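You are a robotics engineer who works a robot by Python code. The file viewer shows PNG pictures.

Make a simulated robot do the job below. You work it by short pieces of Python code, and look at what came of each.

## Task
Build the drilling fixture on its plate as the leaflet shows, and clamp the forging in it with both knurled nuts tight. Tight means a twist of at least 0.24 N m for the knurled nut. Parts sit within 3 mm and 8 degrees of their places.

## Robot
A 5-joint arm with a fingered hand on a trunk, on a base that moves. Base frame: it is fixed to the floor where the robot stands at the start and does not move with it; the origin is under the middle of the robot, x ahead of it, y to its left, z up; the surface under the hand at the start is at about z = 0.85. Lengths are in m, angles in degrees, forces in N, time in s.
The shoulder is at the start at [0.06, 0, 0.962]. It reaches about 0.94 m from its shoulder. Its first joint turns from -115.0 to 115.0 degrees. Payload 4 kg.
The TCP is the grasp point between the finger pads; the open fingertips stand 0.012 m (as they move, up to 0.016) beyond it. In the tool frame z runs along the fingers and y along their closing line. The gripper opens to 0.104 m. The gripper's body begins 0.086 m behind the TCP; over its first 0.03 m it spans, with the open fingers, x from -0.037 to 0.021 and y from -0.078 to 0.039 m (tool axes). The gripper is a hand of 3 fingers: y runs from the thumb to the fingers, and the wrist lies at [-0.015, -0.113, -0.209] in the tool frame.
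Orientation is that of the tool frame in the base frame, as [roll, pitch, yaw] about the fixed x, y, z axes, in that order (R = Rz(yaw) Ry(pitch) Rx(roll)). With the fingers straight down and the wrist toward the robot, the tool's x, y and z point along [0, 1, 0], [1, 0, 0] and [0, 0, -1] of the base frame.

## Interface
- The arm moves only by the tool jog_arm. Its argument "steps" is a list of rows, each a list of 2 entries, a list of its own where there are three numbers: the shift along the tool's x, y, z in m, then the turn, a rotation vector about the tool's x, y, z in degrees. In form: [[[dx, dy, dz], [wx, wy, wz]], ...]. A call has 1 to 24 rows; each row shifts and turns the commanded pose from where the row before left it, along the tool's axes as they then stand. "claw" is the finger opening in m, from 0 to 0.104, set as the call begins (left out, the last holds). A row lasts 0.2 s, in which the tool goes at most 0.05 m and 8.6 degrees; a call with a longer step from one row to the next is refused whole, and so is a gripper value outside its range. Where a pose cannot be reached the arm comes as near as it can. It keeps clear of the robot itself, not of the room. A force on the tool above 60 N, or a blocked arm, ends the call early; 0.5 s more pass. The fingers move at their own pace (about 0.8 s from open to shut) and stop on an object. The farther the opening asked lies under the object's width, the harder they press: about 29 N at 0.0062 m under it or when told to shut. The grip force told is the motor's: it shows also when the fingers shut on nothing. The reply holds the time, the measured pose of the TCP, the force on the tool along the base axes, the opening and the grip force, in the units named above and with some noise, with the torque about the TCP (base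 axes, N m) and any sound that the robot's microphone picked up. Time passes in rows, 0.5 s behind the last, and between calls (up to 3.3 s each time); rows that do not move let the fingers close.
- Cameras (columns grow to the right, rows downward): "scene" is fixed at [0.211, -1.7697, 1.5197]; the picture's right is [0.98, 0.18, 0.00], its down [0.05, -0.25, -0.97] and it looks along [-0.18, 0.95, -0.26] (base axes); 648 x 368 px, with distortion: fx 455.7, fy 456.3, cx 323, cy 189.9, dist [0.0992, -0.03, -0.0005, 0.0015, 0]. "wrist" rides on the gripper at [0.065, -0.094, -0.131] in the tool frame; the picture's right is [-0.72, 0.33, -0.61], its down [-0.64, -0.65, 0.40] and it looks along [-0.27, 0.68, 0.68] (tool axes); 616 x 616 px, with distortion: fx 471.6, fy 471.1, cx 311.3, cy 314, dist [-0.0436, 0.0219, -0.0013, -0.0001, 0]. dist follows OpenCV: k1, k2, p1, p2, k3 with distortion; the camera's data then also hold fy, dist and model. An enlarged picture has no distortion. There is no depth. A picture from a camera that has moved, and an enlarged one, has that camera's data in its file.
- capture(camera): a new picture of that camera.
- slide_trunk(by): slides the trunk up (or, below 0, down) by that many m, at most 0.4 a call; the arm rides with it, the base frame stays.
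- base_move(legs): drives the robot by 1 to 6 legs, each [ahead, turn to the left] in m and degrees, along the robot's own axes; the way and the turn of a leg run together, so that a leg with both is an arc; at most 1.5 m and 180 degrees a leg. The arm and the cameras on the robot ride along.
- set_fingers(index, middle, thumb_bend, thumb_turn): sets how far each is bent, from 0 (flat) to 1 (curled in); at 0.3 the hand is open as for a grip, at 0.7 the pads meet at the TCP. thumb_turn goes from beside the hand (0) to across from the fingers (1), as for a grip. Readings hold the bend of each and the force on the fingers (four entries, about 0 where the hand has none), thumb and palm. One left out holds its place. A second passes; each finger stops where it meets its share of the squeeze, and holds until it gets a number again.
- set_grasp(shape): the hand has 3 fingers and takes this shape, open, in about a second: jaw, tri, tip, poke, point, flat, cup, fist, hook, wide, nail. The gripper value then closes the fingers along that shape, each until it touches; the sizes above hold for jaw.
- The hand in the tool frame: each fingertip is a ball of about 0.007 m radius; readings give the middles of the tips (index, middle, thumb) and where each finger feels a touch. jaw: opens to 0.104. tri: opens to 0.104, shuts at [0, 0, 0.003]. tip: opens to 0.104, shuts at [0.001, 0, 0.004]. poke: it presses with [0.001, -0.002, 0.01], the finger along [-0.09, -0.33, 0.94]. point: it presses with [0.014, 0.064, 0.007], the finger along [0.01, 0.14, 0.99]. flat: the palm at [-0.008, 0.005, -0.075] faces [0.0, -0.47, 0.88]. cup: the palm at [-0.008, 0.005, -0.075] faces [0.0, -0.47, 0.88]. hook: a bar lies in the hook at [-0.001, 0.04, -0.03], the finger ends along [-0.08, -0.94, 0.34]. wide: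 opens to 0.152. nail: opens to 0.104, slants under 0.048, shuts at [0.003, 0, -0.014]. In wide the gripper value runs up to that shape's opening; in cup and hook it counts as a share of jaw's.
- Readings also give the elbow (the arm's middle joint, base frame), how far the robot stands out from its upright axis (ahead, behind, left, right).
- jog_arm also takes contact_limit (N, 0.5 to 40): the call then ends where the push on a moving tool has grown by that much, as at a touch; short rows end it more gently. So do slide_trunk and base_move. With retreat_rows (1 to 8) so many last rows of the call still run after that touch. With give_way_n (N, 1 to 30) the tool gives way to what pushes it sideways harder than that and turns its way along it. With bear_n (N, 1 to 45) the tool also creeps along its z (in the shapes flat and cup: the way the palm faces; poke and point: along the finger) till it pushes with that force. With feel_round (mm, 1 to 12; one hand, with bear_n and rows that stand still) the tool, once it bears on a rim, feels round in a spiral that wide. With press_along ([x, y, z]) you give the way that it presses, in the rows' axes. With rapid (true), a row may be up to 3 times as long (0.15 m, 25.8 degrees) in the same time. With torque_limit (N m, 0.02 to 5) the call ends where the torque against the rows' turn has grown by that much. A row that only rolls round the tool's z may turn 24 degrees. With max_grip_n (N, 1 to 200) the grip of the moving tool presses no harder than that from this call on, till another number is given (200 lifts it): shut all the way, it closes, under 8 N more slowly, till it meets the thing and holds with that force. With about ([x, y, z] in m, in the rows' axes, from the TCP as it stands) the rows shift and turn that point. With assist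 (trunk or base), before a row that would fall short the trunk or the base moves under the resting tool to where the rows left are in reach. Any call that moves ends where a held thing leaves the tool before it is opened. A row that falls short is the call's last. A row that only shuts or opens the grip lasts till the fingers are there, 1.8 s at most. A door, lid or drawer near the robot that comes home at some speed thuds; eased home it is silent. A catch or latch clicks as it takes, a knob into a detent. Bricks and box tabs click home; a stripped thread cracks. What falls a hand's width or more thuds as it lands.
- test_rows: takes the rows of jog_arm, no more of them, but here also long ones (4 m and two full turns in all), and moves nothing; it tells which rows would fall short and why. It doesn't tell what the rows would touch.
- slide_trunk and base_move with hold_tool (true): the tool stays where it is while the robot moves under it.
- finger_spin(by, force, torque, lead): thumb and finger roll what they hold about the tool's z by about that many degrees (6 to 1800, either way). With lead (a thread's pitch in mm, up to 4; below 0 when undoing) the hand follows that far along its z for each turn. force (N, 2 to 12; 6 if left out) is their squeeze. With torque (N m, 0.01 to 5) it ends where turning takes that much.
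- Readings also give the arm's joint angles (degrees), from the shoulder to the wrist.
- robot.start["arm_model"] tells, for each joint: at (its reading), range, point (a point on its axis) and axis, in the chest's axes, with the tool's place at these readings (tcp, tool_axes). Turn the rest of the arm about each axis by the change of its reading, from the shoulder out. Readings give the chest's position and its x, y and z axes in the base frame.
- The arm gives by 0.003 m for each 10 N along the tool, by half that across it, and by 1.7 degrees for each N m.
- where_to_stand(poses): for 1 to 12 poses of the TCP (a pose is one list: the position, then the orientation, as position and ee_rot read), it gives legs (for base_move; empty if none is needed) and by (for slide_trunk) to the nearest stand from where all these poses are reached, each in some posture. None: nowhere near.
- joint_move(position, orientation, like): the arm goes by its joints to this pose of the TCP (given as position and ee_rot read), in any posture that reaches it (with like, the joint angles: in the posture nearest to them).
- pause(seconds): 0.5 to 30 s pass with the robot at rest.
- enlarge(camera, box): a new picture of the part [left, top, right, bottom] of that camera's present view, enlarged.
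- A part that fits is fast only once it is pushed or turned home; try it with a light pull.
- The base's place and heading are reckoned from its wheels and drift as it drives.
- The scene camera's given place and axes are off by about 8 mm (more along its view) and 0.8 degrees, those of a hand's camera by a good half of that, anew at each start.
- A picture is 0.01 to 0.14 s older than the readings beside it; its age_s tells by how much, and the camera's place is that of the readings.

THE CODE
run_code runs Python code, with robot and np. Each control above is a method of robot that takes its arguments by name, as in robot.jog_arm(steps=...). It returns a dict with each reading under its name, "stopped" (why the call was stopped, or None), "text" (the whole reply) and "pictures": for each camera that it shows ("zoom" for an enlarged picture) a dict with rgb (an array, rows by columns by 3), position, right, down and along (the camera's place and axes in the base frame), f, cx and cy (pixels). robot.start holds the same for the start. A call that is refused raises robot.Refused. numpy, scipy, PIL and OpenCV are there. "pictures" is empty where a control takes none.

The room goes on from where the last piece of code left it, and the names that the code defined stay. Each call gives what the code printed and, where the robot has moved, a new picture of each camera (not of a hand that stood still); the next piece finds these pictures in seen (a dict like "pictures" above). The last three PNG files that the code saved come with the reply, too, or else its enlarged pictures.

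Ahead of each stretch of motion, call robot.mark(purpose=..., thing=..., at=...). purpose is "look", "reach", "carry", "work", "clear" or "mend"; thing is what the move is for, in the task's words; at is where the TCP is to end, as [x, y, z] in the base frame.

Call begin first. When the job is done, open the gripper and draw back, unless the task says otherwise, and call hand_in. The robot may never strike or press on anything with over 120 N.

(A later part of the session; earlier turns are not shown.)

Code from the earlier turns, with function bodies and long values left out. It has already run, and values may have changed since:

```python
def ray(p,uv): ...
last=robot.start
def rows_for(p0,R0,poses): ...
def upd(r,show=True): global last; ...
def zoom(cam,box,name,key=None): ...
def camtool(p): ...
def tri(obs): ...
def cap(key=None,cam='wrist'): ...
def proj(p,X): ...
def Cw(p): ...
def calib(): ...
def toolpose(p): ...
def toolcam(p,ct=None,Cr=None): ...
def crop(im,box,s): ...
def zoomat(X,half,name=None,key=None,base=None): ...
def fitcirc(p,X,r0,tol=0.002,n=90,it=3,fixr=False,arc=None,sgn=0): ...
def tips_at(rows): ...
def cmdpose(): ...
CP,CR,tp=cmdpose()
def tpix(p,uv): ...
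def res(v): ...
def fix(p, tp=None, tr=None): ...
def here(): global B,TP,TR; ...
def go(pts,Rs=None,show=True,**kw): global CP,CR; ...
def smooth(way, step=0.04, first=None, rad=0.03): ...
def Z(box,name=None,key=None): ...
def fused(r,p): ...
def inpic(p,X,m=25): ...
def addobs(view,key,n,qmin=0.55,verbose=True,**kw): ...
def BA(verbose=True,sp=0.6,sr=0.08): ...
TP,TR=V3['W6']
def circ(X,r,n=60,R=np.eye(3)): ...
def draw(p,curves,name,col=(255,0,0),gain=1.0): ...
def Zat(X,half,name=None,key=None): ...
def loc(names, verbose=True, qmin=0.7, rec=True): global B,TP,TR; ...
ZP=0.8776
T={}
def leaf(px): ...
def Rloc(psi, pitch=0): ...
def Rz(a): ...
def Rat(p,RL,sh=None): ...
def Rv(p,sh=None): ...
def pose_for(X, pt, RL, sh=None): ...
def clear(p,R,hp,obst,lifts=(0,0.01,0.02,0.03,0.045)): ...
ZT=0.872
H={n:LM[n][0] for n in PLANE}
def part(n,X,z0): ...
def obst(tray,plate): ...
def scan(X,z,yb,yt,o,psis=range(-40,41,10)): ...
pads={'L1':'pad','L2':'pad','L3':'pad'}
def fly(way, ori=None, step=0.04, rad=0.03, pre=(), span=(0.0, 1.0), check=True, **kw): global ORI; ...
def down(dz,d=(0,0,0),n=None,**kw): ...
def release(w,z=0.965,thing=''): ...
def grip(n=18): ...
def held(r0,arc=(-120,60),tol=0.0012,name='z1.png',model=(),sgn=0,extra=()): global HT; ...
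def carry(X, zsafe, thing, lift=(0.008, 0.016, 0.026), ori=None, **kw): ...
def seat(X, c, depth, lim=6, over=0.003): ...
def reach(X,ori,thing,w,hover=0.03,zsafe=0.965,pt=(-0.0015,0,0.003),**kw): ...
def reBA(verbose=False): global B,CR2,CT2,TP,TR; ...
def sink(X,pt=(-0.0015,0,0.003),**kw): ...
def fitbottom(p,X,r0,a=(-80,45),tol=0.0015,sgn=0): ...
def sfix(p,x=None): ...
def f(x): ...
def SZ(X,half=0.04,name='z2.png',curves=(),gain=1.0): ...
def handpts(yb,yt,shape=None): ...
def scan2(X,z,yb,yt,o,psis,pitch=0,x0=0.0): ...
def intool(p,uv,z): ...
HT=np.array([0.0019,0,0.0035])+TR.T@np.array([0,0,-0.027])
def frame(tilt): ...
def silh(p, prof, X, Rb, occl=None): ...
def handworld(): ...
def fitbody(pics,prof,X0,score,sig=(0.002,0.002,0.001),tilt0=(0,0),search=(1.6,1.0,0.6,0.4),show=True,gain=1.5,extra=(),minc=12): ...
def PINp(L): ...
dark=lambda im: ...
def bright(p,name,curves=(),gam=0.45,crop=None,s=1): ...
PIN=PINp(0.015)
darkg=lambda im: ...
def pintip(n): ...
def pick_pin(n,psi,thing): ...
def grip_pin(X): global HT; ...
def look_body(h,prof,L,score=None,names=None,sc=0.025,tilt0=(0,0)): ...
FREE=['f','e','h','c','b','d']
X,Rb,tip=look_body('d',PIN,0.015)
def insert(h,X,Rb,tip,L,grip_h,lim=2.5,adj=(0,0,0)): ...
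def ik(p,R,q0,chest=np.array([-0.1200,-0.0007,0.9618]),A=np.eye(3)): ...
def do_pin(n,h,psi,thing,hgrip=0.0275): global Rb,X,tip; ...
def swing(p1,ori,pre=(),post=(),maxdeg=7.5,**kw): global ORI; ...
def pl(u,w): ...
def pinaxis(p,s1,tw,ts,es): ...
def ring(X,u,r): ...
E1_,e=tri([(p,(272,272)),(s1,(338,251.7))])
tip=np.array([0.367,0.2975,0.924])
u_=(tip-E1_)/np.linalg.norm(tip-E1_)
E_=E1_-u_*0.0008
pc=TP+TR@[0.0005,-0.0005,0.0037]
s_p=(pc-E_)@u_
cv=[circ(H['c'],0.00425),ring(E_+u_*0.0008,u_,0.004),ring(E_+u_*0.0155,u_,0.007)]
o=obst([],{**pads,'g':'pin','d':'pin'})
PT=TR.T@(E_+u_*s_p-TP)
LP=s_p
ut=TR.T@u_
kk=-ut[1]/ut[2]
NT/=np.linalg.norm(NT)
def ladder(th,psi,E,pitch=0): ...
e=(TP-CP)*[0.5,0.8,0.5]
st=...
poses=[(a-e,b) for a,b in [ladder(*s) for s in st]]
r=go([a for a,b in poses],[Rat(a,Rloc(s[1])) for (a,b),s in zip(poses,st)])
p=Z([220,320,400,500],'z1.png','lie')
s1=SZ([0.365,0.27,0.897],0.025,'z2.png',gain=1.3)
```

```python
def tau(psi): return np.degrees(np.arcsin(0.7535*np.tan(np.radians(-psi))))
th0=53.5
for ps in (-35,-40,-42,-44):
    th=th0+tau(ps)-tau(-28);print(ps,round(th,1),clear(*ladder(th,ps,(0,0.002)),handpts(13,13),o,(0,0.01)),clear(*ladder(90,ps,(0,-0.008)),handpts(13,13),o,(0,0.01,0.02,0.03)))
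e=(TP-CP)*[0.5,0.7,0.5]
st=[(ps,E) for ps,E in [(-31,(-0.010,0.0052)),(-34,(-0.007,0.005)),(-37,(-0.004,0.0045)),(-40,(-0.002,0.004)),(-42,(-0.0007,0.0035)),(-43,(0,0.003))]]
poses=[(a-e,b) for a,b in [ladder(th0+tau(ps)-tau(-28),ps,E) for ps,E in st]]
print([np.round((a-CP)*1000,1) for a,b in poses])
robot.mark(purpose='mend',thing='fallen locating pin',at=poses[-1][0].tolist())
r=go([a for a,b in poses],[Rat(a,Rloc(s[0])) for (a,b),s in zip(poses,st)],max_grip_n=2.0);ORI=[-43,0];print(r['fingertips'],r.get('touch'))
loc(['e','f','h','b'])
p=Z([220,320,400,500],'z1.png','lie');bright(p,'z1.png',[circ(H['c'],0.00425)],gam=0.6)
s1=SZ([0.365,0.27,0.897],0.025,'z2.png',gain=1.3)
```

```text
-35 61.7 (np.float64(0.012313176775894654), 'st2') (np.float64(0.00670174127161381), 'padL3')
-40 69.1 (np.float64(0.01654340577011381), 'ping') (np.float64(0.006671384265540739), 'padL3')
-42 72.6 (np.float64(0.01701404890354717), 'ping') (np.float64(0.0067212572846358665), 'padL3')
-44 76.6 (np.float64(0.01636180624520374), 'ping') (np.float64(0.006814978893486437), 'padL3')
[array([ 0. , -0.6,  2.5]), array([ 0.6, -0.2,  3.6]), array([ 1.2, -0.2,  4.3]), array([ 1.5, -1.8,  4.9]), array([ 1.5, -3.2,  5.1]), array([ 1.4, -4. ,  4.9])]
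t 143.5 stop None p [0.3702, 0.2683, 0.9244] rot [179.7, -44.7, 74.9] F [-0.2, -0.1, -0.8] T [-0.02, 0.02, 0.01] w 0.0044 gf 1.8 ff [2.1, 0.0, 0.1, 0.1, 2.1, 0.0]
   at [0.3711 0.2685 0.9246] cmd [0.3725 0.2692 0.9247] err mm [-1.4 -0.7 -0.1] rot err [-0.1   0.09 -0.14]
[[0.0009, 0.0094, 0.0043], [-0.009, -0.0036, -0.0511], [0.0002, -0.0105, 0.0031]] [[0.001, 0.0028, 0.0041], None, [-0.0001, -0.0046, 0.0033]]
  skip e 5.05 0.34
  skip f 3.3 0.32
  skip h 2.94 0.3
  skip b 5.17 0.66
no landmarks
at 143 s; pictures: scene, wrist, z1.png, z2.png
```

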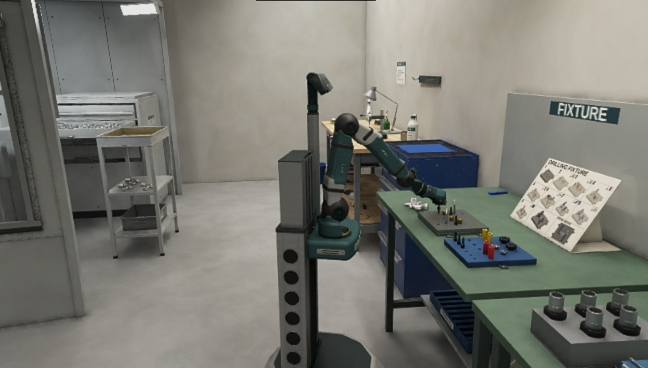

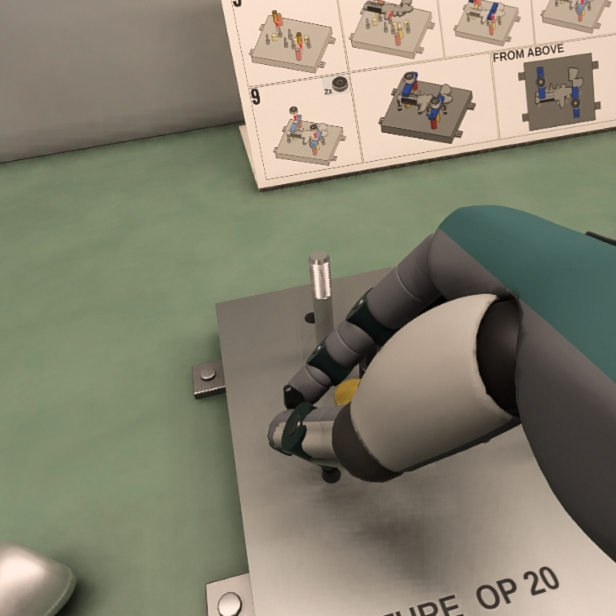

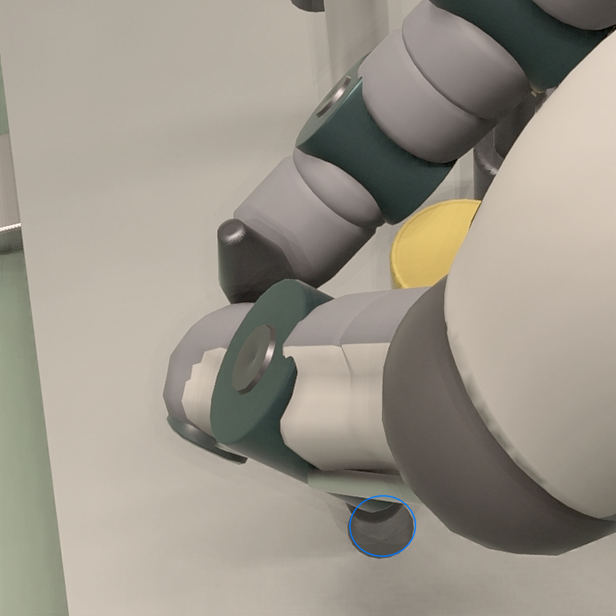

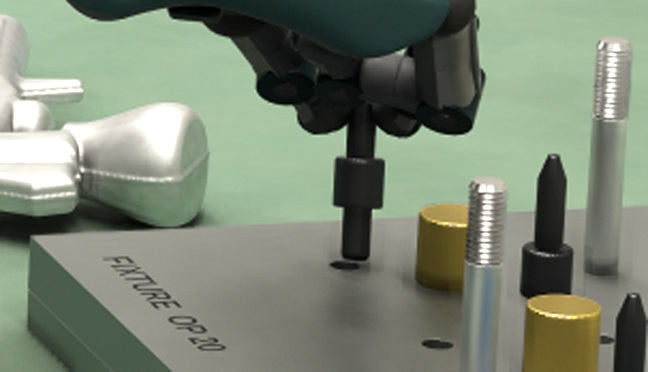

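```python
loc(['c'],qmin=0.4,rec=False)
p=fix(p);pz=Z([285,425,389,529])
E1_,e=tri([(p,(377,494)),(s1,(355.3,255.5))]);print((E1_-H['c'])*1000,e)
o_,d_=ray(p,(233,230));b=(o_-E1_)@d_;disc=b*b-((o_-E1_)@(o_-E1_)-0.0546**2);tip=o_+d_*(-b-np.sqrt(disc))
u_=(tip-E1_)/np.linalg.norm(tip-E1_);E_=E1_-u_*0.0008
pc=TP+TR@[0.0005,-0.0005,0.0037];s_p=(pc-E_)@u_
print((E_-H['c'])*1000,np.degrees(np.arcsin(u_[2])),np.degrees(np.arctan2(u_[1],u_[0])),s_p,TR.T@(E_+u_*s_p-pc)*1000)
cv=[circ(H['c'],0.00425),ring(E_+u_*0.0008,u_,0.004),ring(E_+u_*0.0155,u_,0.007),ring(E_+u_*0.0285,u_,0.007)]
bright(pz,'z1.png',cv[:2],gam=0.5)
bright(s1,'z2.png',cv,gam=0.6,crop=(270,80,430,290),s=3)
```

```text
loc ['c'] [ 0.25 -0.22  0.12 -0.   -0.   -0.  ] cost 0.2 TP-CP [-1.12 -0.93 -0.01]
[2.7685 0.3408 2.9897] [0.0002208119742988415, 0.0002208119742987821]
[2.7562 0.1514 2.2125] 76.27714214166515 86.29873619584909 0.04392953497877825 [0.1951 0.7865 0.2478]
at 143 s; pictures: z1.png, z2.png
```

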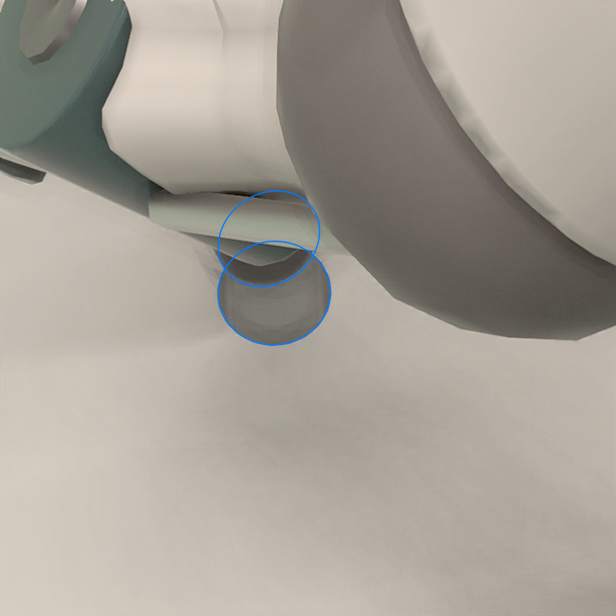

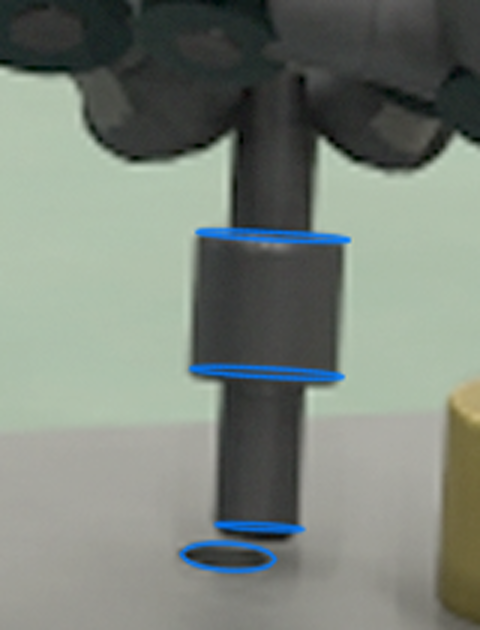

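```python
d=np.array([-0.0024,-0.0003,0]);E_t=TR.T@(E_-TP);u_t=TR.T@u_
pts=[CP+d*0.6,CP+d,CP+d-[0,0,0.001],CP+d-[0,0,0.0025],CP+d-[0,0,0.0042]]
r=go(pts,[Rat(q_,Rloc(*ORI)) for q_ in pts]);print(r['fingertips'],r.get('touch'))
print('rigid prediction',(TP+TR@E_t-H['c'])*1000)
p=Z([220,320,400,500],'z1.png','lie');bright(p,'z1.png',[circ(H['c'],0.00425)],gam=0.6)
s1=SZ([0.365,0.27,0.897],0.025,'z2.png',gain=1.3);bright(s1,'z2.png',gam=0.6,crop=(270,80,430,290),s=3)
```

```text
t 144.8 stop None p [0.3686, 0.2686, 0.9201] rot [180.0, -44.8, 74.9] F [0.3, 0.1, 0.3] T [0.02, 0.04, 0.02] w 0.0044 gf 2.1 ff [2.0, 0.0, 0.0, 0.0, 2.1, 0.0]
   at [0.3694 0.2682 0.9206] cmd [0.3701 0.2689 0.9205] err mm [-0.7 -0.7  0.1] rot err [-0.06  0.12 -0.12]
[[0.0009, 0.0094, 0.0043], [-0.009, -0.0036, -0.0511], [0.0002, -0.0105, 0.0031]] [[0.0006, 0.0029, 0.004], None, [0.0, -0.0044, 0.003]]
rigid prediction [ 0.7371  0.1093 -1.8946]
at 145 s; pictures: scene, wrist, z1.png, z2.png
```

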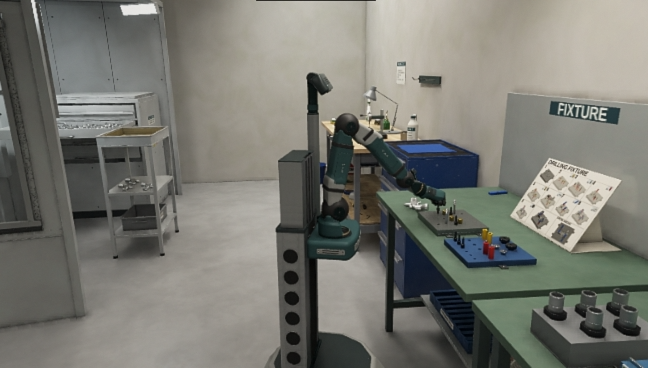

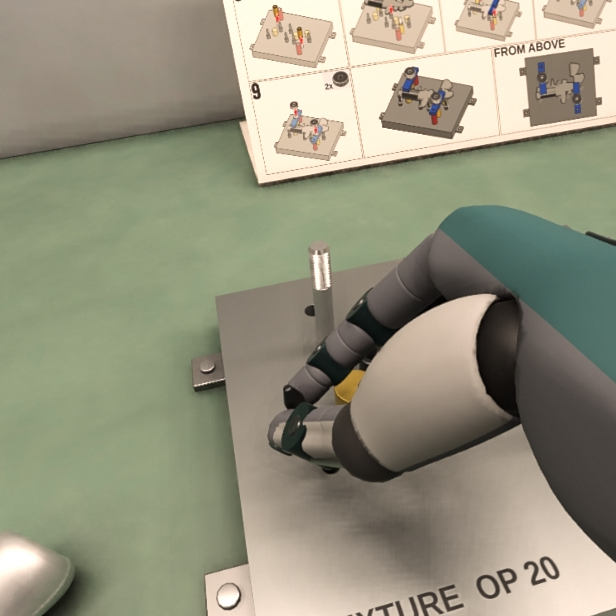

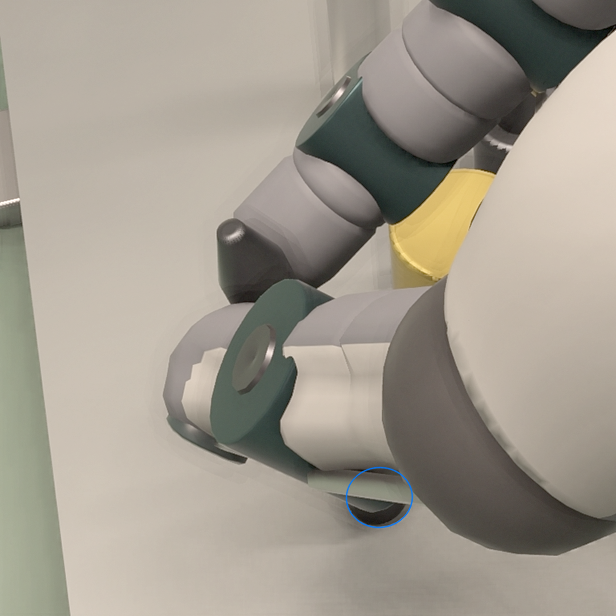

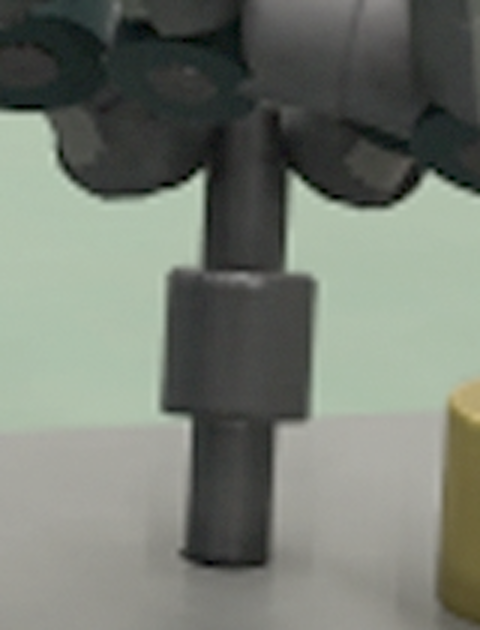

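```python
pin=TP+TR@(E_t+u_t*s_p);d=H['c']-pin;d[2]=0;print(d);z0=TP[2]
pts=[CP+d*0.25-[0,0,0.0],CP+d*0.5-[0,0,0.0003],CP+d*0.75-[0,0,0.001],CP+d*0.95-[0,0,0.002],CP+d-[0,0,0.005],CP+d-[0,0,0.009],CP+d-[0,0,0.0115]]
robot.mark(purpose='mend',thing='fallen locating pin',at=pts[-1].tolist())
r=go(pts,[Rat(q_,Rloc(*ORI)) for q_ in pts],contact_limit=2.5);print(z0-TP[2],r['fingertips'],r.get('touch'))
p=Z([220,320,400,500],'z1.png','lie');bright(p,'z1.png',[circ(H['c'],0.00425)],gam=0.6)
s1=SZ([0.365,0.27,0.897],0.025,'z2.png',gain=1.3);bright(s1,'z2.png',[circ(H['c'],0.007)],gam=0.6,crop=(270,80,430,290),s=3)
```

```text
[-0.0014 -0.0105  0.    ]
t 146.6 stop None p [0.3689, 0.2576, 0.9082] rot [179.9, -44.7, 73.8] F [0.6, -0.4, 0.5] T [0.0, -0.03, 0.03] w 0.0047 gf 2.2 ff [2.3, 0.0, 0.0, 0.1, 2.2, 0.0]
   at [0.3684 0.2582 0.9082] cmd [0.3687 0.2585 0.909 ] err mm [-0.3 -0.3 -0.8] rot err [-0.1   0.1  -0.11]
0.012411726235867726 [[0.0009, 0.0094, 0.0043], [-0.009, -0.0036, -0.0511], [0.0002, -0.0105, 0.0031]] [[0.0004, 0.0034, 0.004], None, [-0.0001, -0.0044, 0.0035]]
at 147 s; pictures: scene, wrist, z1.png, z2.png
```

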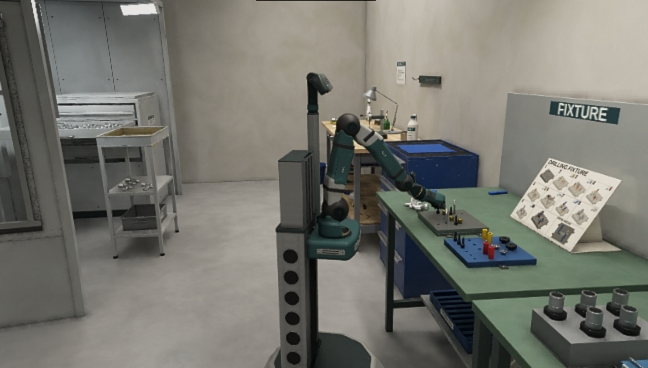

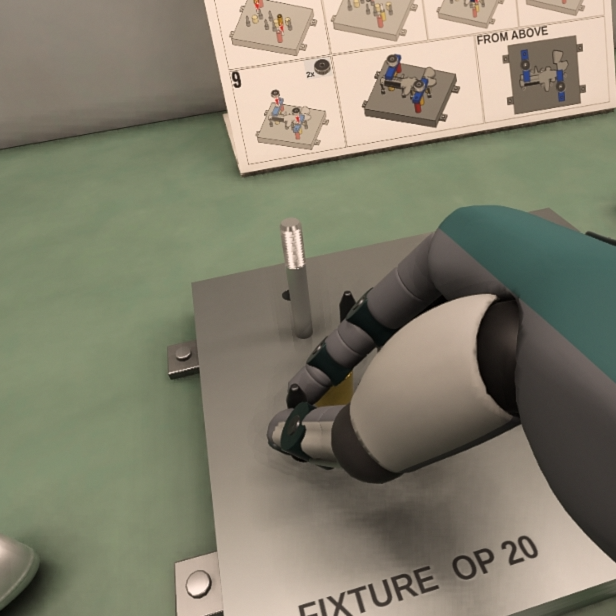

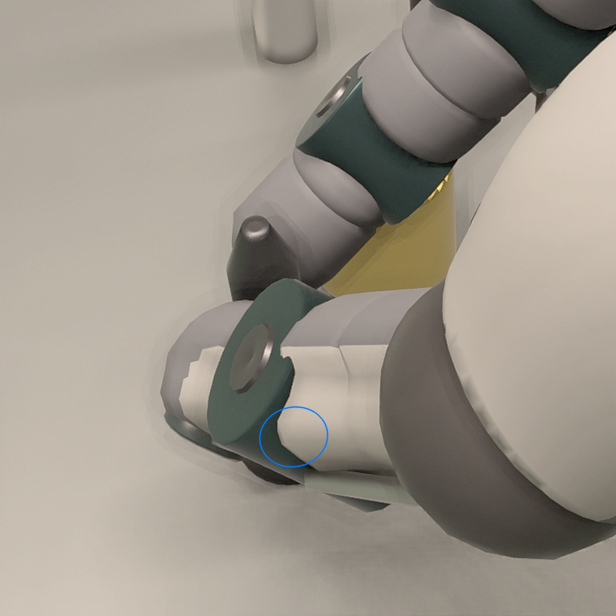

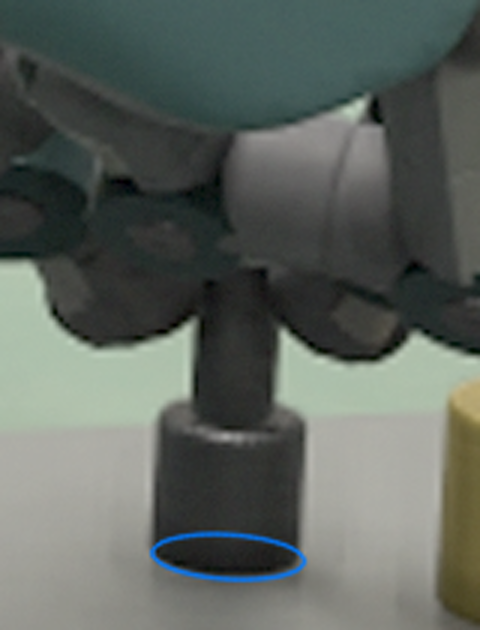

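```python
ONTRAY=['pin1','pin2','pin3','red1','red2','yel1','yel2','was1','was2','nut1','nut2']
ONPLATE={**pads,'g':'pin','d':'pin','c':'pin'};FREE.remove('c')
HELD=[None]
def spheres(prof,HT_,up):
    hs=np.arange(prof[0][0],prof[-1][0]+1e-6,0.003);rs=np.interp(hs,[a for a,b in prof],[b for a,b in prof])
    hs=np.clip(hs,prof[0][0]+rs*0.6,prof[-1][0]-rs*0.6) if prof[-1][0]-prof[0][0]>0.02 else hs
    return np.c_[HT_+np.outer(hs,up),rs]
def pathcheck(poses,yb,skip=()):
    o={k:v for k,v in obst(ONTRAY,ONPLATE).items() if not any(k.startswith(s) for s in skip)}
    res={'hand':(1,''),'held':(1,'')};prev=(CP,CR)
    for p_,R_ in poses:
        for t in (0.25,0.5,0.75,1):
            q_=prev[0]+(p_-prev[0])*t
            res['hand']=min(res['hand'],clear(q_,R_,handpts(yb,yb),o,(0,)))
            if HELD[0] is not None: res['held']=min(res['held'],clear(q_,R_,HELD[0],o,(0,)))
        prev=(p_,R_)
    return res
_fly=fly
def fly(way,ori=None,step=0.04,rad=0.03,pre=(),span=(0.0,1.0),yb=None,skip=(),minc=0.003,**kw):
    global ORI
    ori=ORI if ori is None else ori
    start=pre[-1] if len(pre) else CP
    while True:
        pts=smooth([start]+list(way),step,rad=rad);n=len(pts)
        Rs=[Rat(p,Rloc(*ORI)) for p in pre]
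        for i,p in enumerate(pts):
            t=np.clip(((i+1)/n-span[0])/(span[1]-span[0]),0,1)
            Rs.append(Rat(p,Rloc(*(np.array(ORI)*(1-t)+np.array(ori)*t))))
        allp=list(pre)+pts
        rows=rows_for(CP,CR,list(zip(allp,Rs)))
        if max(np.linalg.norm(r[1]) for r in rows)<8.4: break
        step*=0.93
        assert step>0.002
    assert len(rows)<=24,len(rows)
    if yb is None: yb=(kw['claw']*1000+14)/2 if kw.get('claw') else abs(last['fingertips'][0][1])*1000
    res=pathcheck(list(zip(allp,Rs)),yb,skip);print('   clearance',{k:(round(v[0]*1000,1),v[1]) for k,v in res.items()})
    assert res['held'][0]>minc and (res['hand'][0]>0.001 or res['hand'][1][:3]=='pad'),res
    t=robot.test_rows(steps=rows)['text']
    assert t.startswith('every row'),t
    r=go(allp,Rs,**kw);ORI=list(ori)
    return r
def release(w,z=0.965,thing='',skip=()):
    HELD[0]=None
    robot.mark(purpose='clear',thing=thing,at=[float(CP[0]),float(CP[1]),z])
    return fly([[CP[0],CP[1],z]],pre=[CP.copy(),CP+[0,0,0.012]],step=0.035,claw=w,max_grip_n=20,skip=skip)
def grip_pin(X,n):
    global HT
    r=grip(5);ff=r['finger forces']
    assert ff[0]>2 and ff[4]>2,'no pinch'
    t=np.array(r['fingertips']);o=TR.T@(np.r_[X[:2],TP[2]-0.003]-TP)
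    HT=np.array([o[0],(t[0,1]+t[2,1])/2,0.003])+TR.T@np.array([0,0,ZT-(TP[2]-0.003)])
    HELD[0]=spheres(PIN,HT,TR.T@[0,0,1]);ONTRAY.remove(n)
def do_pin(n,h,psi,thing):
    global X,Rb,tip
    X,o=pick_pin(n,psi,thing)
    if abs(o[0]-0.0003)>0.0013 or abs(o[1])>0.0025:
        print('off centre');return False
    grip_pin(X,n)
    r=carry(H[h]+[0,0,0.015+0.003],1.002,thing,lift=(0.008,0.018));print(r['fingertips'],r.get('touch'))
    X,Rb,tip=look_body(h,PIN,0.015)
    pz=Z([215,385,319,489]);bright(pz,'z3.png',[circ(H[h],0.00425),circ(tip+[0,0,0.0007],0.004)])
    return True
release(0.016,z=0.975,thing='fallen locating pin',skip=('pinc',))
s_=SZ(H['c']+[0.03,0,0.02],0.04,'z2.png')
X,o=pick_pin('pin3',0,'fourth locating pin')
```

```text
clearance {'hand': (np.float64(1.5), 'padL3'), 'held': (1000, '')}
t 148.4 stop None p [0.3685, 0.2581, 0.9745] rot [179.8, -44.7, 73.9] F [-0.6, -0.3, -0.3] T [-0.01, -0.03, 0.02] w 0.0142 gf 0.0 ff [0.1, 0.0, 0.0, 0.0, 0.1, 0.0]
   at [0.3684 0.2574 0.975 ] cmd [0.3687 0.2585 0.975 ] err mm [-0.3 -1.1  0. ] rot err [-0.12  0.07 -0.03]
   clearance {'hand': (np.float64(8.4), 'pin3'), 'held': (1000, '')}
t 151.2 stop None p [0.4323, -0.1244, 0.9243] rot [-179.8, 0.0, 74.4] F [-0.5, -0.4, 0.2] T [-0.02, -0.02, -0.03] w 0.0169 gf 0.0 ff [0.1, 0.1, 0.0, 0.1, 0.0, 0.1]
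   at [ 0.4314 -0.1252  0.9241] cmd [ 0.4323 -0.1245  0.9245] err mm [-0.9 -0.7 -0.4] rot err [ 0.21 -0.09 -0.08]
loc ['yel1', 'yel2', 'nut1', 'nut2', 'th1', 'th2', 'th3'] [-0.05  0.59  0.49 -0.01 -0.02  0.01] cost 10.4 TP-CP [-0.96 -0.15  0.13]
fit n [175] inl 0.93 moved [-0.09  0.19 -0.01] tilt [0.9 0.8]
pin vs map [ 0.3263 -0.2582]
   sink [  1.3  -0.1 -22.1]
t 152.1 stop None p [0.4326, -0.1251, 0.9025] rot [-179.8, 0.0, 74.4] F [0.0, -0.3, 0.5] T [-0.01, -0.04, -0.04] w 0.0169 gf 0.1 ff [0.0, 0.0, 0.0, 0.1, 0.1, 0.1]
   at [ 0.4337 -0.1257  0.9025] cmd [ 0.4336 -0.1246  0.9024] err mm [ 0.2 -1.1  0.1] rot err [ 0.16 -0.08 -0.05]
loc ['yel1', 'yel2', 'nut1', 'nut2', 'th1', 'th2', 'th3'] [-0.25  0.16  0.    0.07 -0.05  0.  ] cost 10.4 TP-CP [-0.1  -0.92  0.11]
pin in tool [ 0.8207 -1.028   3.0022]
at 152 s; pictures: scene, wrist, z2.png, z1.png
```

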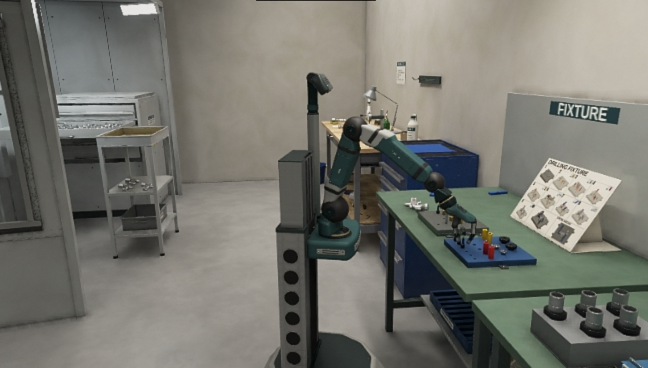

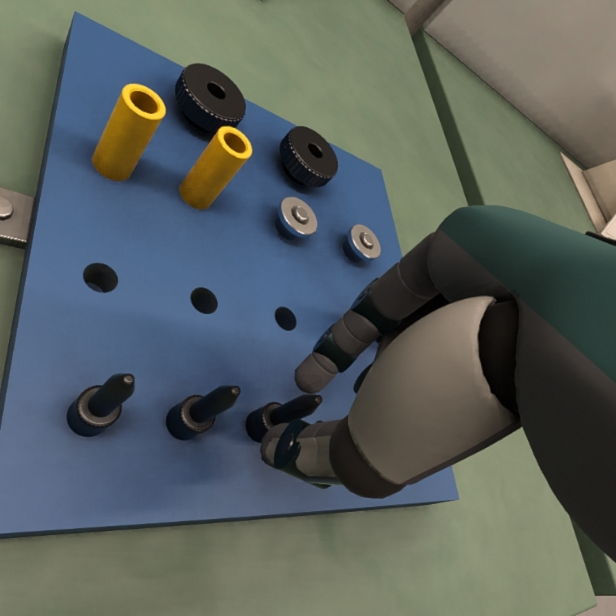

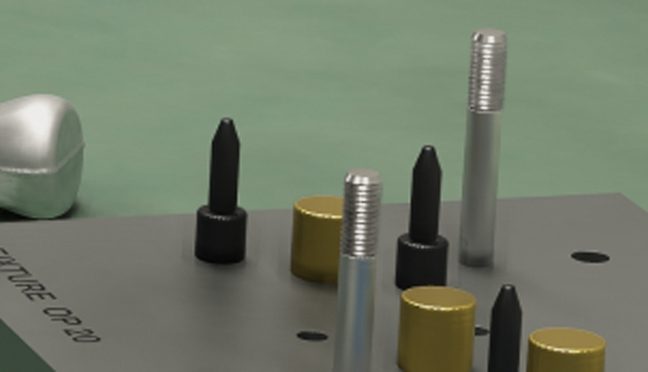

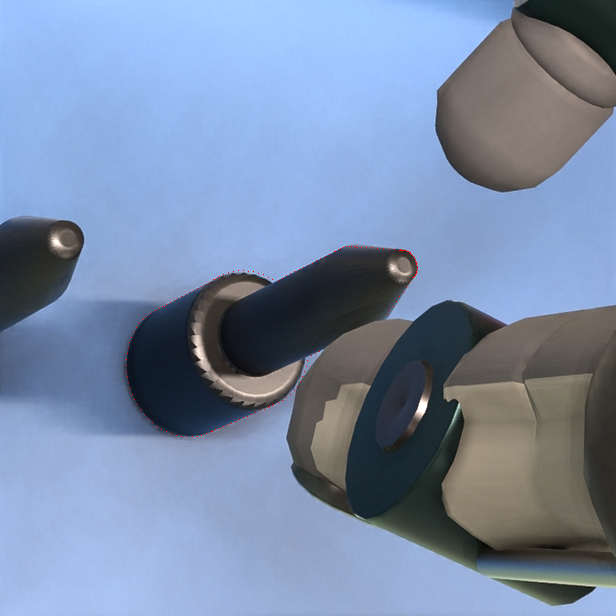

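```python
_hw=handworld
def handworld():
    W=[_hw()]
    for n,(x,y,zt,r_) in obst([],ONPLATE).items():
        zs=np.arange(ZP,zt-r_*0.3,r_*0.6);W.append(np.c_[0*zs+x,0*zs+y,zs,0*zs+r_])
    return np.vstack(W)
grip_pin(X,'pin3')
r=carry(H['h']+[0,0,0.015+0.003],1.002,'fourth locating pin',lift=(0.008,0.018));print(r['fingertips'],r.get('touch'))
X,Rb,tip=look_body('h',PIN,0.015)
pz=Z([215,385,319,489]);bright(pz,'z3.png',[circ(H['h'],0.00425),circ(tip+[0,0,0.0007],0.004)])
```

```text
t 153.4 stop None p [0.4326, -0.1251, 0.9027] rot [-179.9, 0.0, 74.4] F [0.4, 0.0, 0.4] T [-0.02, -0.03, 0.01] w 0.0013 gf 5.3 ff [5.3, 0.0, 0.0, 0.0, 4.9, 0.1]
   at [ 0.4334 -0.1256  0.9022] cmd [ 0.4336 -0.1246  0.9024] err mm [-0.2 -1.  -0.2] rot err [ 0.17 -0.08 -0.05]
   tips [[0.0007, 0.0081, 0.0054], [-0.0091, -0.0038, -0.0521], [-0.0001, -0.0106, 0.0034]] touch [[0.0007, 0.0028, 0.0052], None, [0.001, -0.0041, 0.0027]]
   clearance {'hand': (np.float64(14.8), 'padL1'), 'held': (np.float64(7.2), 'padL1')}
t 156.5 stop None p [0.3996, 0.1624, 0.9238] rot [180.0, 0.0, 107.7] F [-0.3, -0.3, -0.1] T [0.01, -0.06, 0.02] w 0.0013 gf 5.2 ff [5.1, 0.0, 0.0, 0.0, 4.9, 0.0]
   at [0.3994 0.1618 0.9236] cmd [0.3983 0.1627 0.9257] err mm [ 1.1 -0.9 -2.1] rot err [0.07 0.01 0.19]
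[[0.0007, 0.0081, 0.0054], [-0.0093, -0.0026, -0.0561], [-0.0001, -0.0106, 0.0034]] [[0.0006, 0.0029, 0.0043], None, [0.0013, -0.0036, 0.0027]]
  skip b 5.39 0.56
loc ['f', 'e', 'a'] [-0.    0.06  0.17 -0.01 -0.01 -0.  ] cost 0.2 TP-CP [ 1.1  -0.83 -1.94]
fit n [133, 78] inl 0.83 moved [-0.69  0.04 -0.66] tilt [-2.2  1.2]
tip-hole [ 0.07 -1.38  0.42]
at 156 s; pictures: scene, wrist, z1.png, z2.png, z3.png
```

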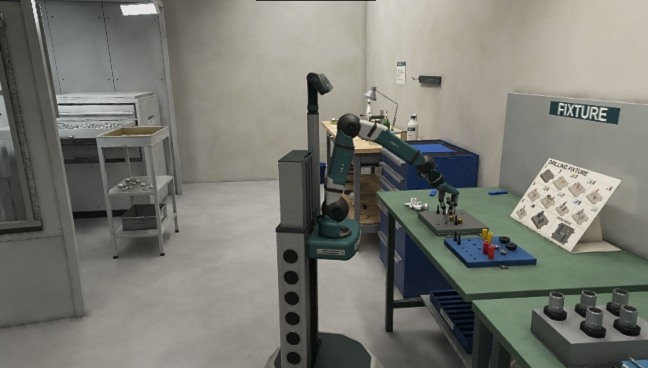

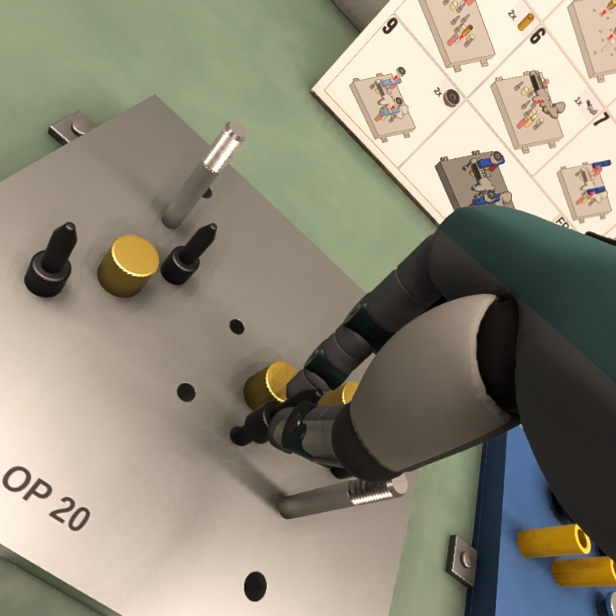

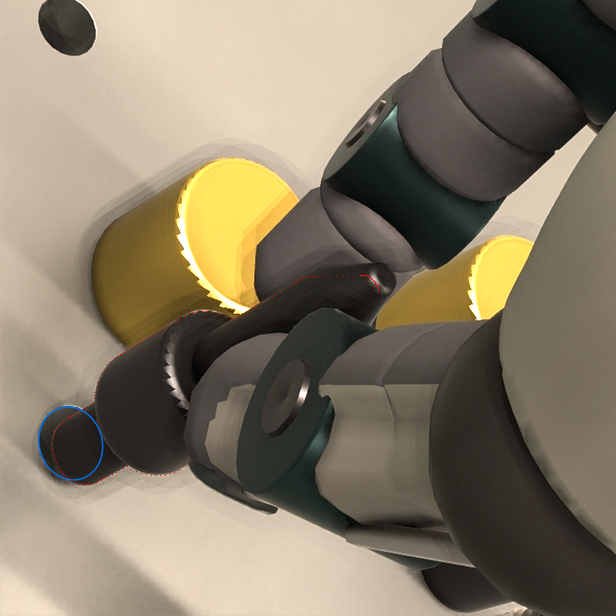

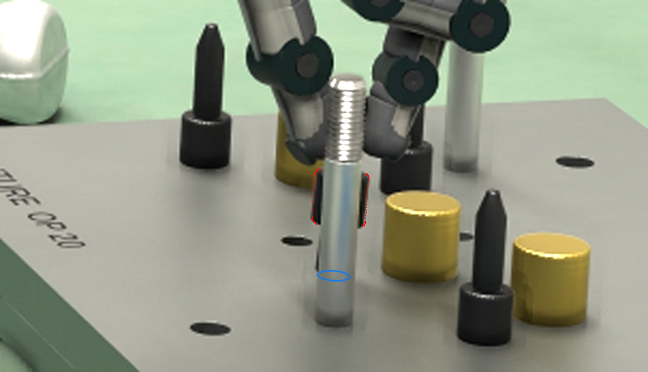

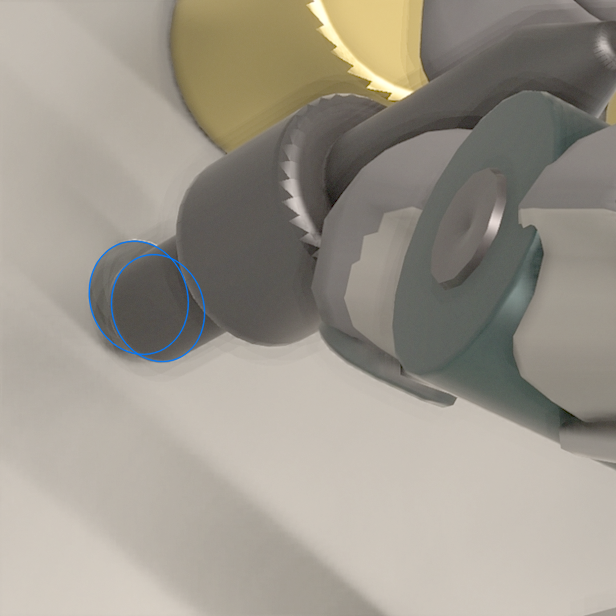

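```python
import inspect
def insert(h,X,Rb,tip,L,grip_h,lim=2.5,adj=(0,0,0)):
    e=H[h]-tip;gap=-e[2];e[2]=0;e=e+adj
    n=np.linalg.norm(e);d1=e*(max(n*0.6,n-0.0004)/max(n,1e-9))
    pin=X+Rb@[0,0,grip_h];e2=H[h]-pin;e2[2]=0;d2=d1+0.8*(e2-e);z0=TP[2]
    print('   d1',np.round(d1*1000,2),'d2',np.round(d2*1000,2))
    pts=[CP+d1-[0,0,gap-0.0015],CP+d1-[0,0,gap+0.003],CP+(d1+d2)/2-[0,0,gap+L*0.55],CP+d2-[0,0,gap+L-0.002],CP+d2-[0,0,gap+L+0.002]]
    r=go(pts,[Rat(q_,Rloc(*ORI)) for q_ in pts],contact_limit=lim)
    print('   sunk %.1f of %.1f'%((z0-TP[2])*1000,(gap+L)*1000),r['fingertips'],r.get('touch'))
    return gap+L-(z0-TP[2])
robot.mark(purpose='carry',thing='black pin',at=(TP+[0,0.0013,-0.0154]).tolist())
rem=insert('h',X,Rb,tip,0.015,0.028)
print(rem)
p=Z([190,300,400,510],None);bright(p,'z1.png',[circ(H['h'],0.007)])
```

```text
d1 [-0.05  0.98  0.  ] d2 [-0.75 -0.35  0.  ]
t 158.0 stop None p [0.3981, 0.1627, 0.9085] rot [180.0, 0.0, 107.6] F [1.6, -0.1, 1.6] T [-0.01, -0.02, 0.02] w 0.0013 gf 5.1 ff [5.3, 0.1, 0.0, 0.1, 4.9, 0.1]
   at [0.3982 0.1619 0.9079] cmd [0.3975 0.1623 0.9083] err mm [ 0.7 -0.4 -0.4] rot err [0.01 0.   0.19]
   sunk 15.9 of 15.4 [[0.0007, 0.0081, 0.0054], [-0.0093, -0.0026, -0.0561], [-0.0001, -0.0106, 0.0034]] [[0.0013, 0.0033, 0.005], None, [0.0022, -0.0042, 0.0031]]
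-0.0004357642184770333
at 158 s; pictures: scene, wrist, z1.png
```

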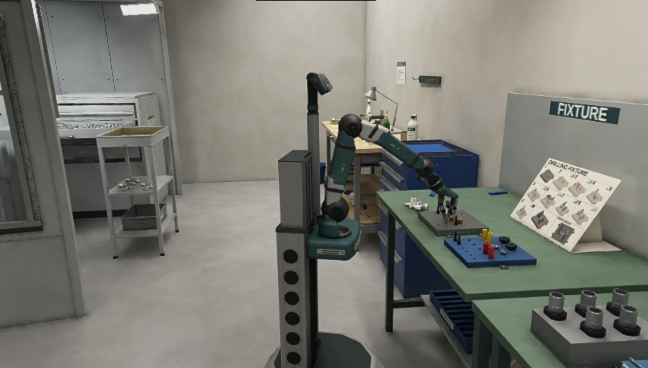

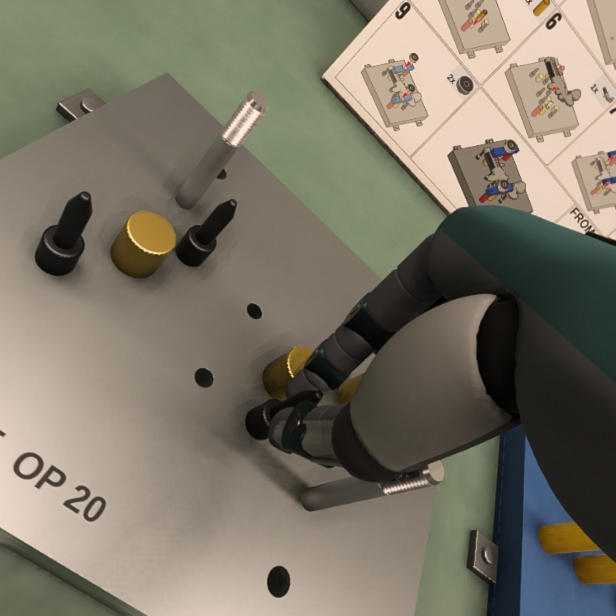

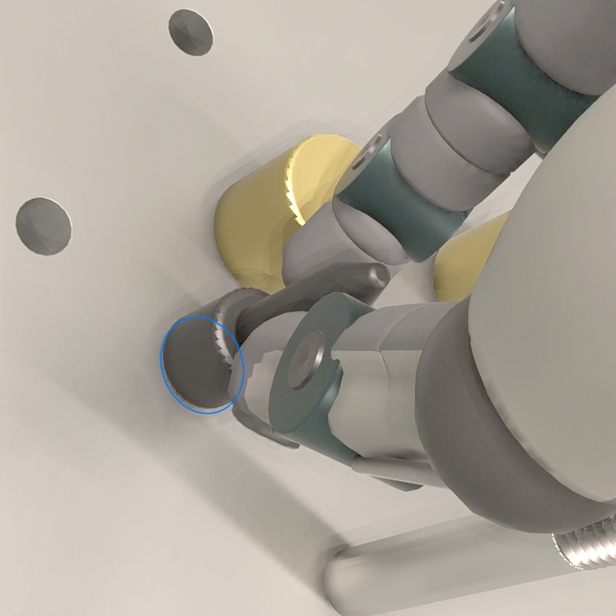

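```python
ONPLATE['h']='pin'; FREE.remove('h')
release(0.014,thing='black pin',skip=('pinh',))
p=Zat(H['h']+[0,0,0.012],0.03);bright(p,'z4.png',[circ(H['h'],0.007),circ(H['h']+[0,0,0.014],0.007)])
o=obst(ONTRAY,ONPLATE)
print(scan2(H['e'],ZP+0.0275,16,16,o,[-30,-15,0,15,30]))
print(scan2(H['f'],ZP+0.0275,16,16,obst(ONTRAY,{**ONPLATE,'e':'pin'}),[-30,-15,0,15,30]))
```

```text
clearance {'hand': (np.float64(-2.8), 'padL1'), 'held': (1000, '')}
t 159.9 stop None p [0.3972, 0.161, 0.9654] rot [180.0, 0.0, 107.6] F [0.8, -0.6, -0.4] T [0.0, 0.04, 0.01] w 0.0136 gf 0.1 ff [0.0, 0.0, 0.0, 0.0, 0.1, 0.0]
   at [0.398  0.1606 0.9656] cmd [0.3975 0.1623 0.965 ] err mm [ 0.5 -1.7  0.6] rot err [ 0.01 -0.02  0.25]
-30:1(pinh)/7 -15:9(pinh)/12 0:16(pinh)/16 15:10(ping)/21 30:11(ping)/16
-30:8(pine)/20 -15:11(pine)/16 0:11(pine)/12 15:11(pine)/7 30:-1(st2)/4
at 160 s; pictures: scene, wrist, z4.png
```

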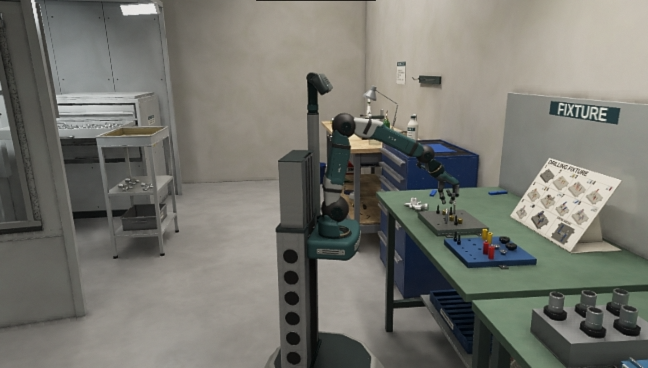

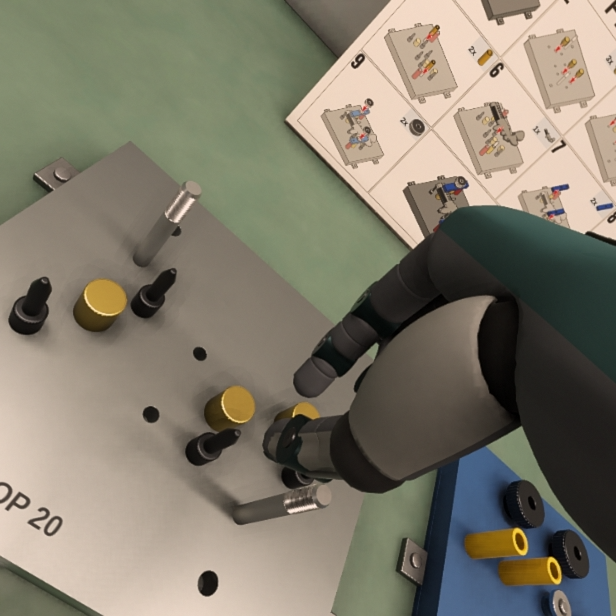

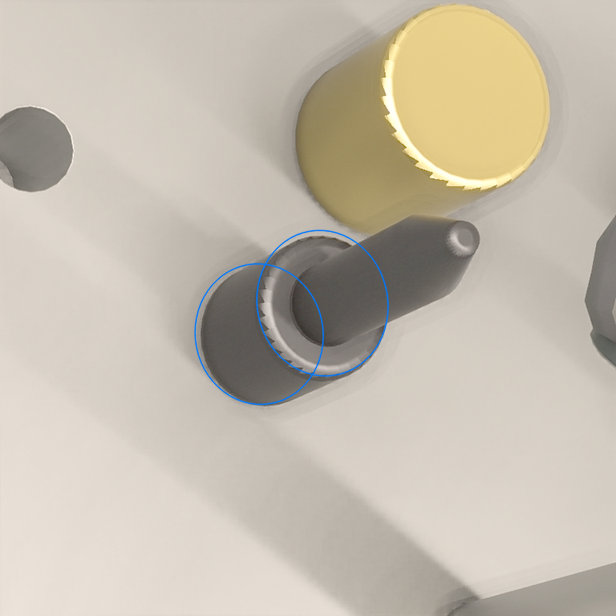

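```python
def do_pin(n,h,psi,thing):
    global X,Rb,tip
    X,o=pick_pin(n,psi,thing)
    if abs(o[0]-0.0003)>0.0013 or abs(o[1])>0.0025:
        print('off centre');return False
    grip_pin(X,n)
    r=carry(H[h]+[0,0,0.015+0.004],1.002,thing,lift=(0.008,0.018));print(r['fingertips'],r.get('touch'))
    X,Rb,tip=look_body(h,PIN,0.015)
    pz=Z([215,385,319,489]);bright(pz,'z3.png',[circ(H[h],0.00425),circ(tip+[0,0,0.0007],0.004)])
    return True
print(scan2(T['pin2'],ZT+0.0275,16.5,16.5,obst([n for n in ONTRAY if n!='pin2'],ONPLATE),[-15,0,15]))
ok=do_pin('pin2','e',0,'black pin')
```

```text
-15:14(pin1)/208 0:17(pin1)/212 15:20(pin1)/200
   clearance {'hand': (np.float64(8.4), 'pin2'), 'held': (1000, '')}
t 162.0 stop None p [0.4221, -0.0932, 0.9251] rot [179.9, 0.2, 77.6] F [0.3, 1.0, 0.1] T [0.02, -0.01, 0.0] w 0.0166 gf 0.0 ff [0.1, 0.0, 0.0, 0.0, 0.0, 0.0]
   at [ 0.4227 -0.0942  0.9246] cmd [ 0.4226 -0.0918  0.9245] err mm [ 0.1 -2.4  0.1] rot err [-0.15 -0.22 -0.04]
  skip th3 6.37 0.47
loc ['yel1', 'yel2', 'nut1', 'nut2', 'th1', 'th2'] [ 0.02  0.19 -0.03 -0.01 -0.01 -0.02] cost 1.9 TP-CP [ 0.11 -2.19  0.11]
fit n [183] inl 0.93 moved [-0.    0.11 -0.01] tilt [0.8 0.9]
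pin vs map [ 0.4137 -0.2987]
   sink [  0.3   1.9 -22.1]
t 162.9 stop None p [0.4216, -0.0913, 0.9022] rot [180.0, 0.1, 77.7] F [0.0, -0.1, 0.0] T [-0.01, 0.02, 0.01] w 0.0166 gf 0.1 ff [0.1, 0.0, 0.0, 0.0, 0.0, 0.0]
   at [ 0.422  -0.0911  0.9019] cmd [ 0.4229 -0.0899  0.9024] err mm [-0.9 -1.2 -0.5] rot err [ 0.01 -0.07  0.12]
  skip th3 5.44 0.28
loc ['yel1', 'yel2', 'nut1', 'nut2', 'th1', 'th2'] [ 0.49  0.06  0.69 -0.05 -0.02 -0.01] cost 4.4 TP-CP [-0.39 -1.14  0.19]
pin in tool [-0.6145  0.7154  3.0014]
t 164.2 stop None p [0.4217, -0.0913, 0.9025] rot [180.0, 0.1, 77.7] F [0.3, 0.8, -0.7] T [0.01, 0.01, 0.01] w 0.0003 gf 4.2 ff [5.4, 0.1, 0.0, 0.0, 5.2, 0.0]
   at [ 0.4224 -0.0912  0.9024] cmd [ 0.4229 -0.0899  0.9024] err mm [-0.4 -1.3 -0. ] rot err [-0.04 -0.07  0.12]
   tips [[0.0009, 0.0072, 0.0041], [-0.0088, -0.0032, -0.0526], [-0.0003, -0.01, 0.0023]] touch [[0.0003, 0.0043, 0.0046], None, [-0.0002, -0.004, 0.0028]]
   clearance {'hand': (np.float64(16.0), 'pin1'), 'held': (np.float64(9.7), 'st1')}
t 167.3 stop None p [0.3913, 0.1934, 0.9275] rot [179.9, -0.1, 111.3] F [0.2, -0.5, -1.2] T [-0.01, 0.02, 0.0] w 0.0027 gf 5.5 ff [5.1, 0.0, 0.0, 0.1, 5.1, 0.1]
   at [0.3911 0.193  0.9286] cmd [0.3907 0.1932 0.9269] err mm [ 0.4 -0.2  1.7] rot err [-0.07  0.1   0.23]
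[[0.001, 0.008, 0.0048], [-0.0082, -0.0017, -0.0571], [-0.0003, -0.01, 0.0023]] [[0.0, 0.0041, 0.0034], None, [0.0001, -0.0043, 0.0025]]
  skip b 6.08 0.21
loc ['f'] [-0.05  0.16 -0.05  0.    0.   -0.  ] cost 0.0 TP-CP [ 0.33 -0.05  1.63]
fit n [137, 171] inl 0.8 moved [ 1.46  0.76 -0.09] tilt [0.5 0.1]
tip-hole [1.77 0.92 5.53]
at 167 s; pictures: scene, wrist, z1.png, z2.png, z3.png
```

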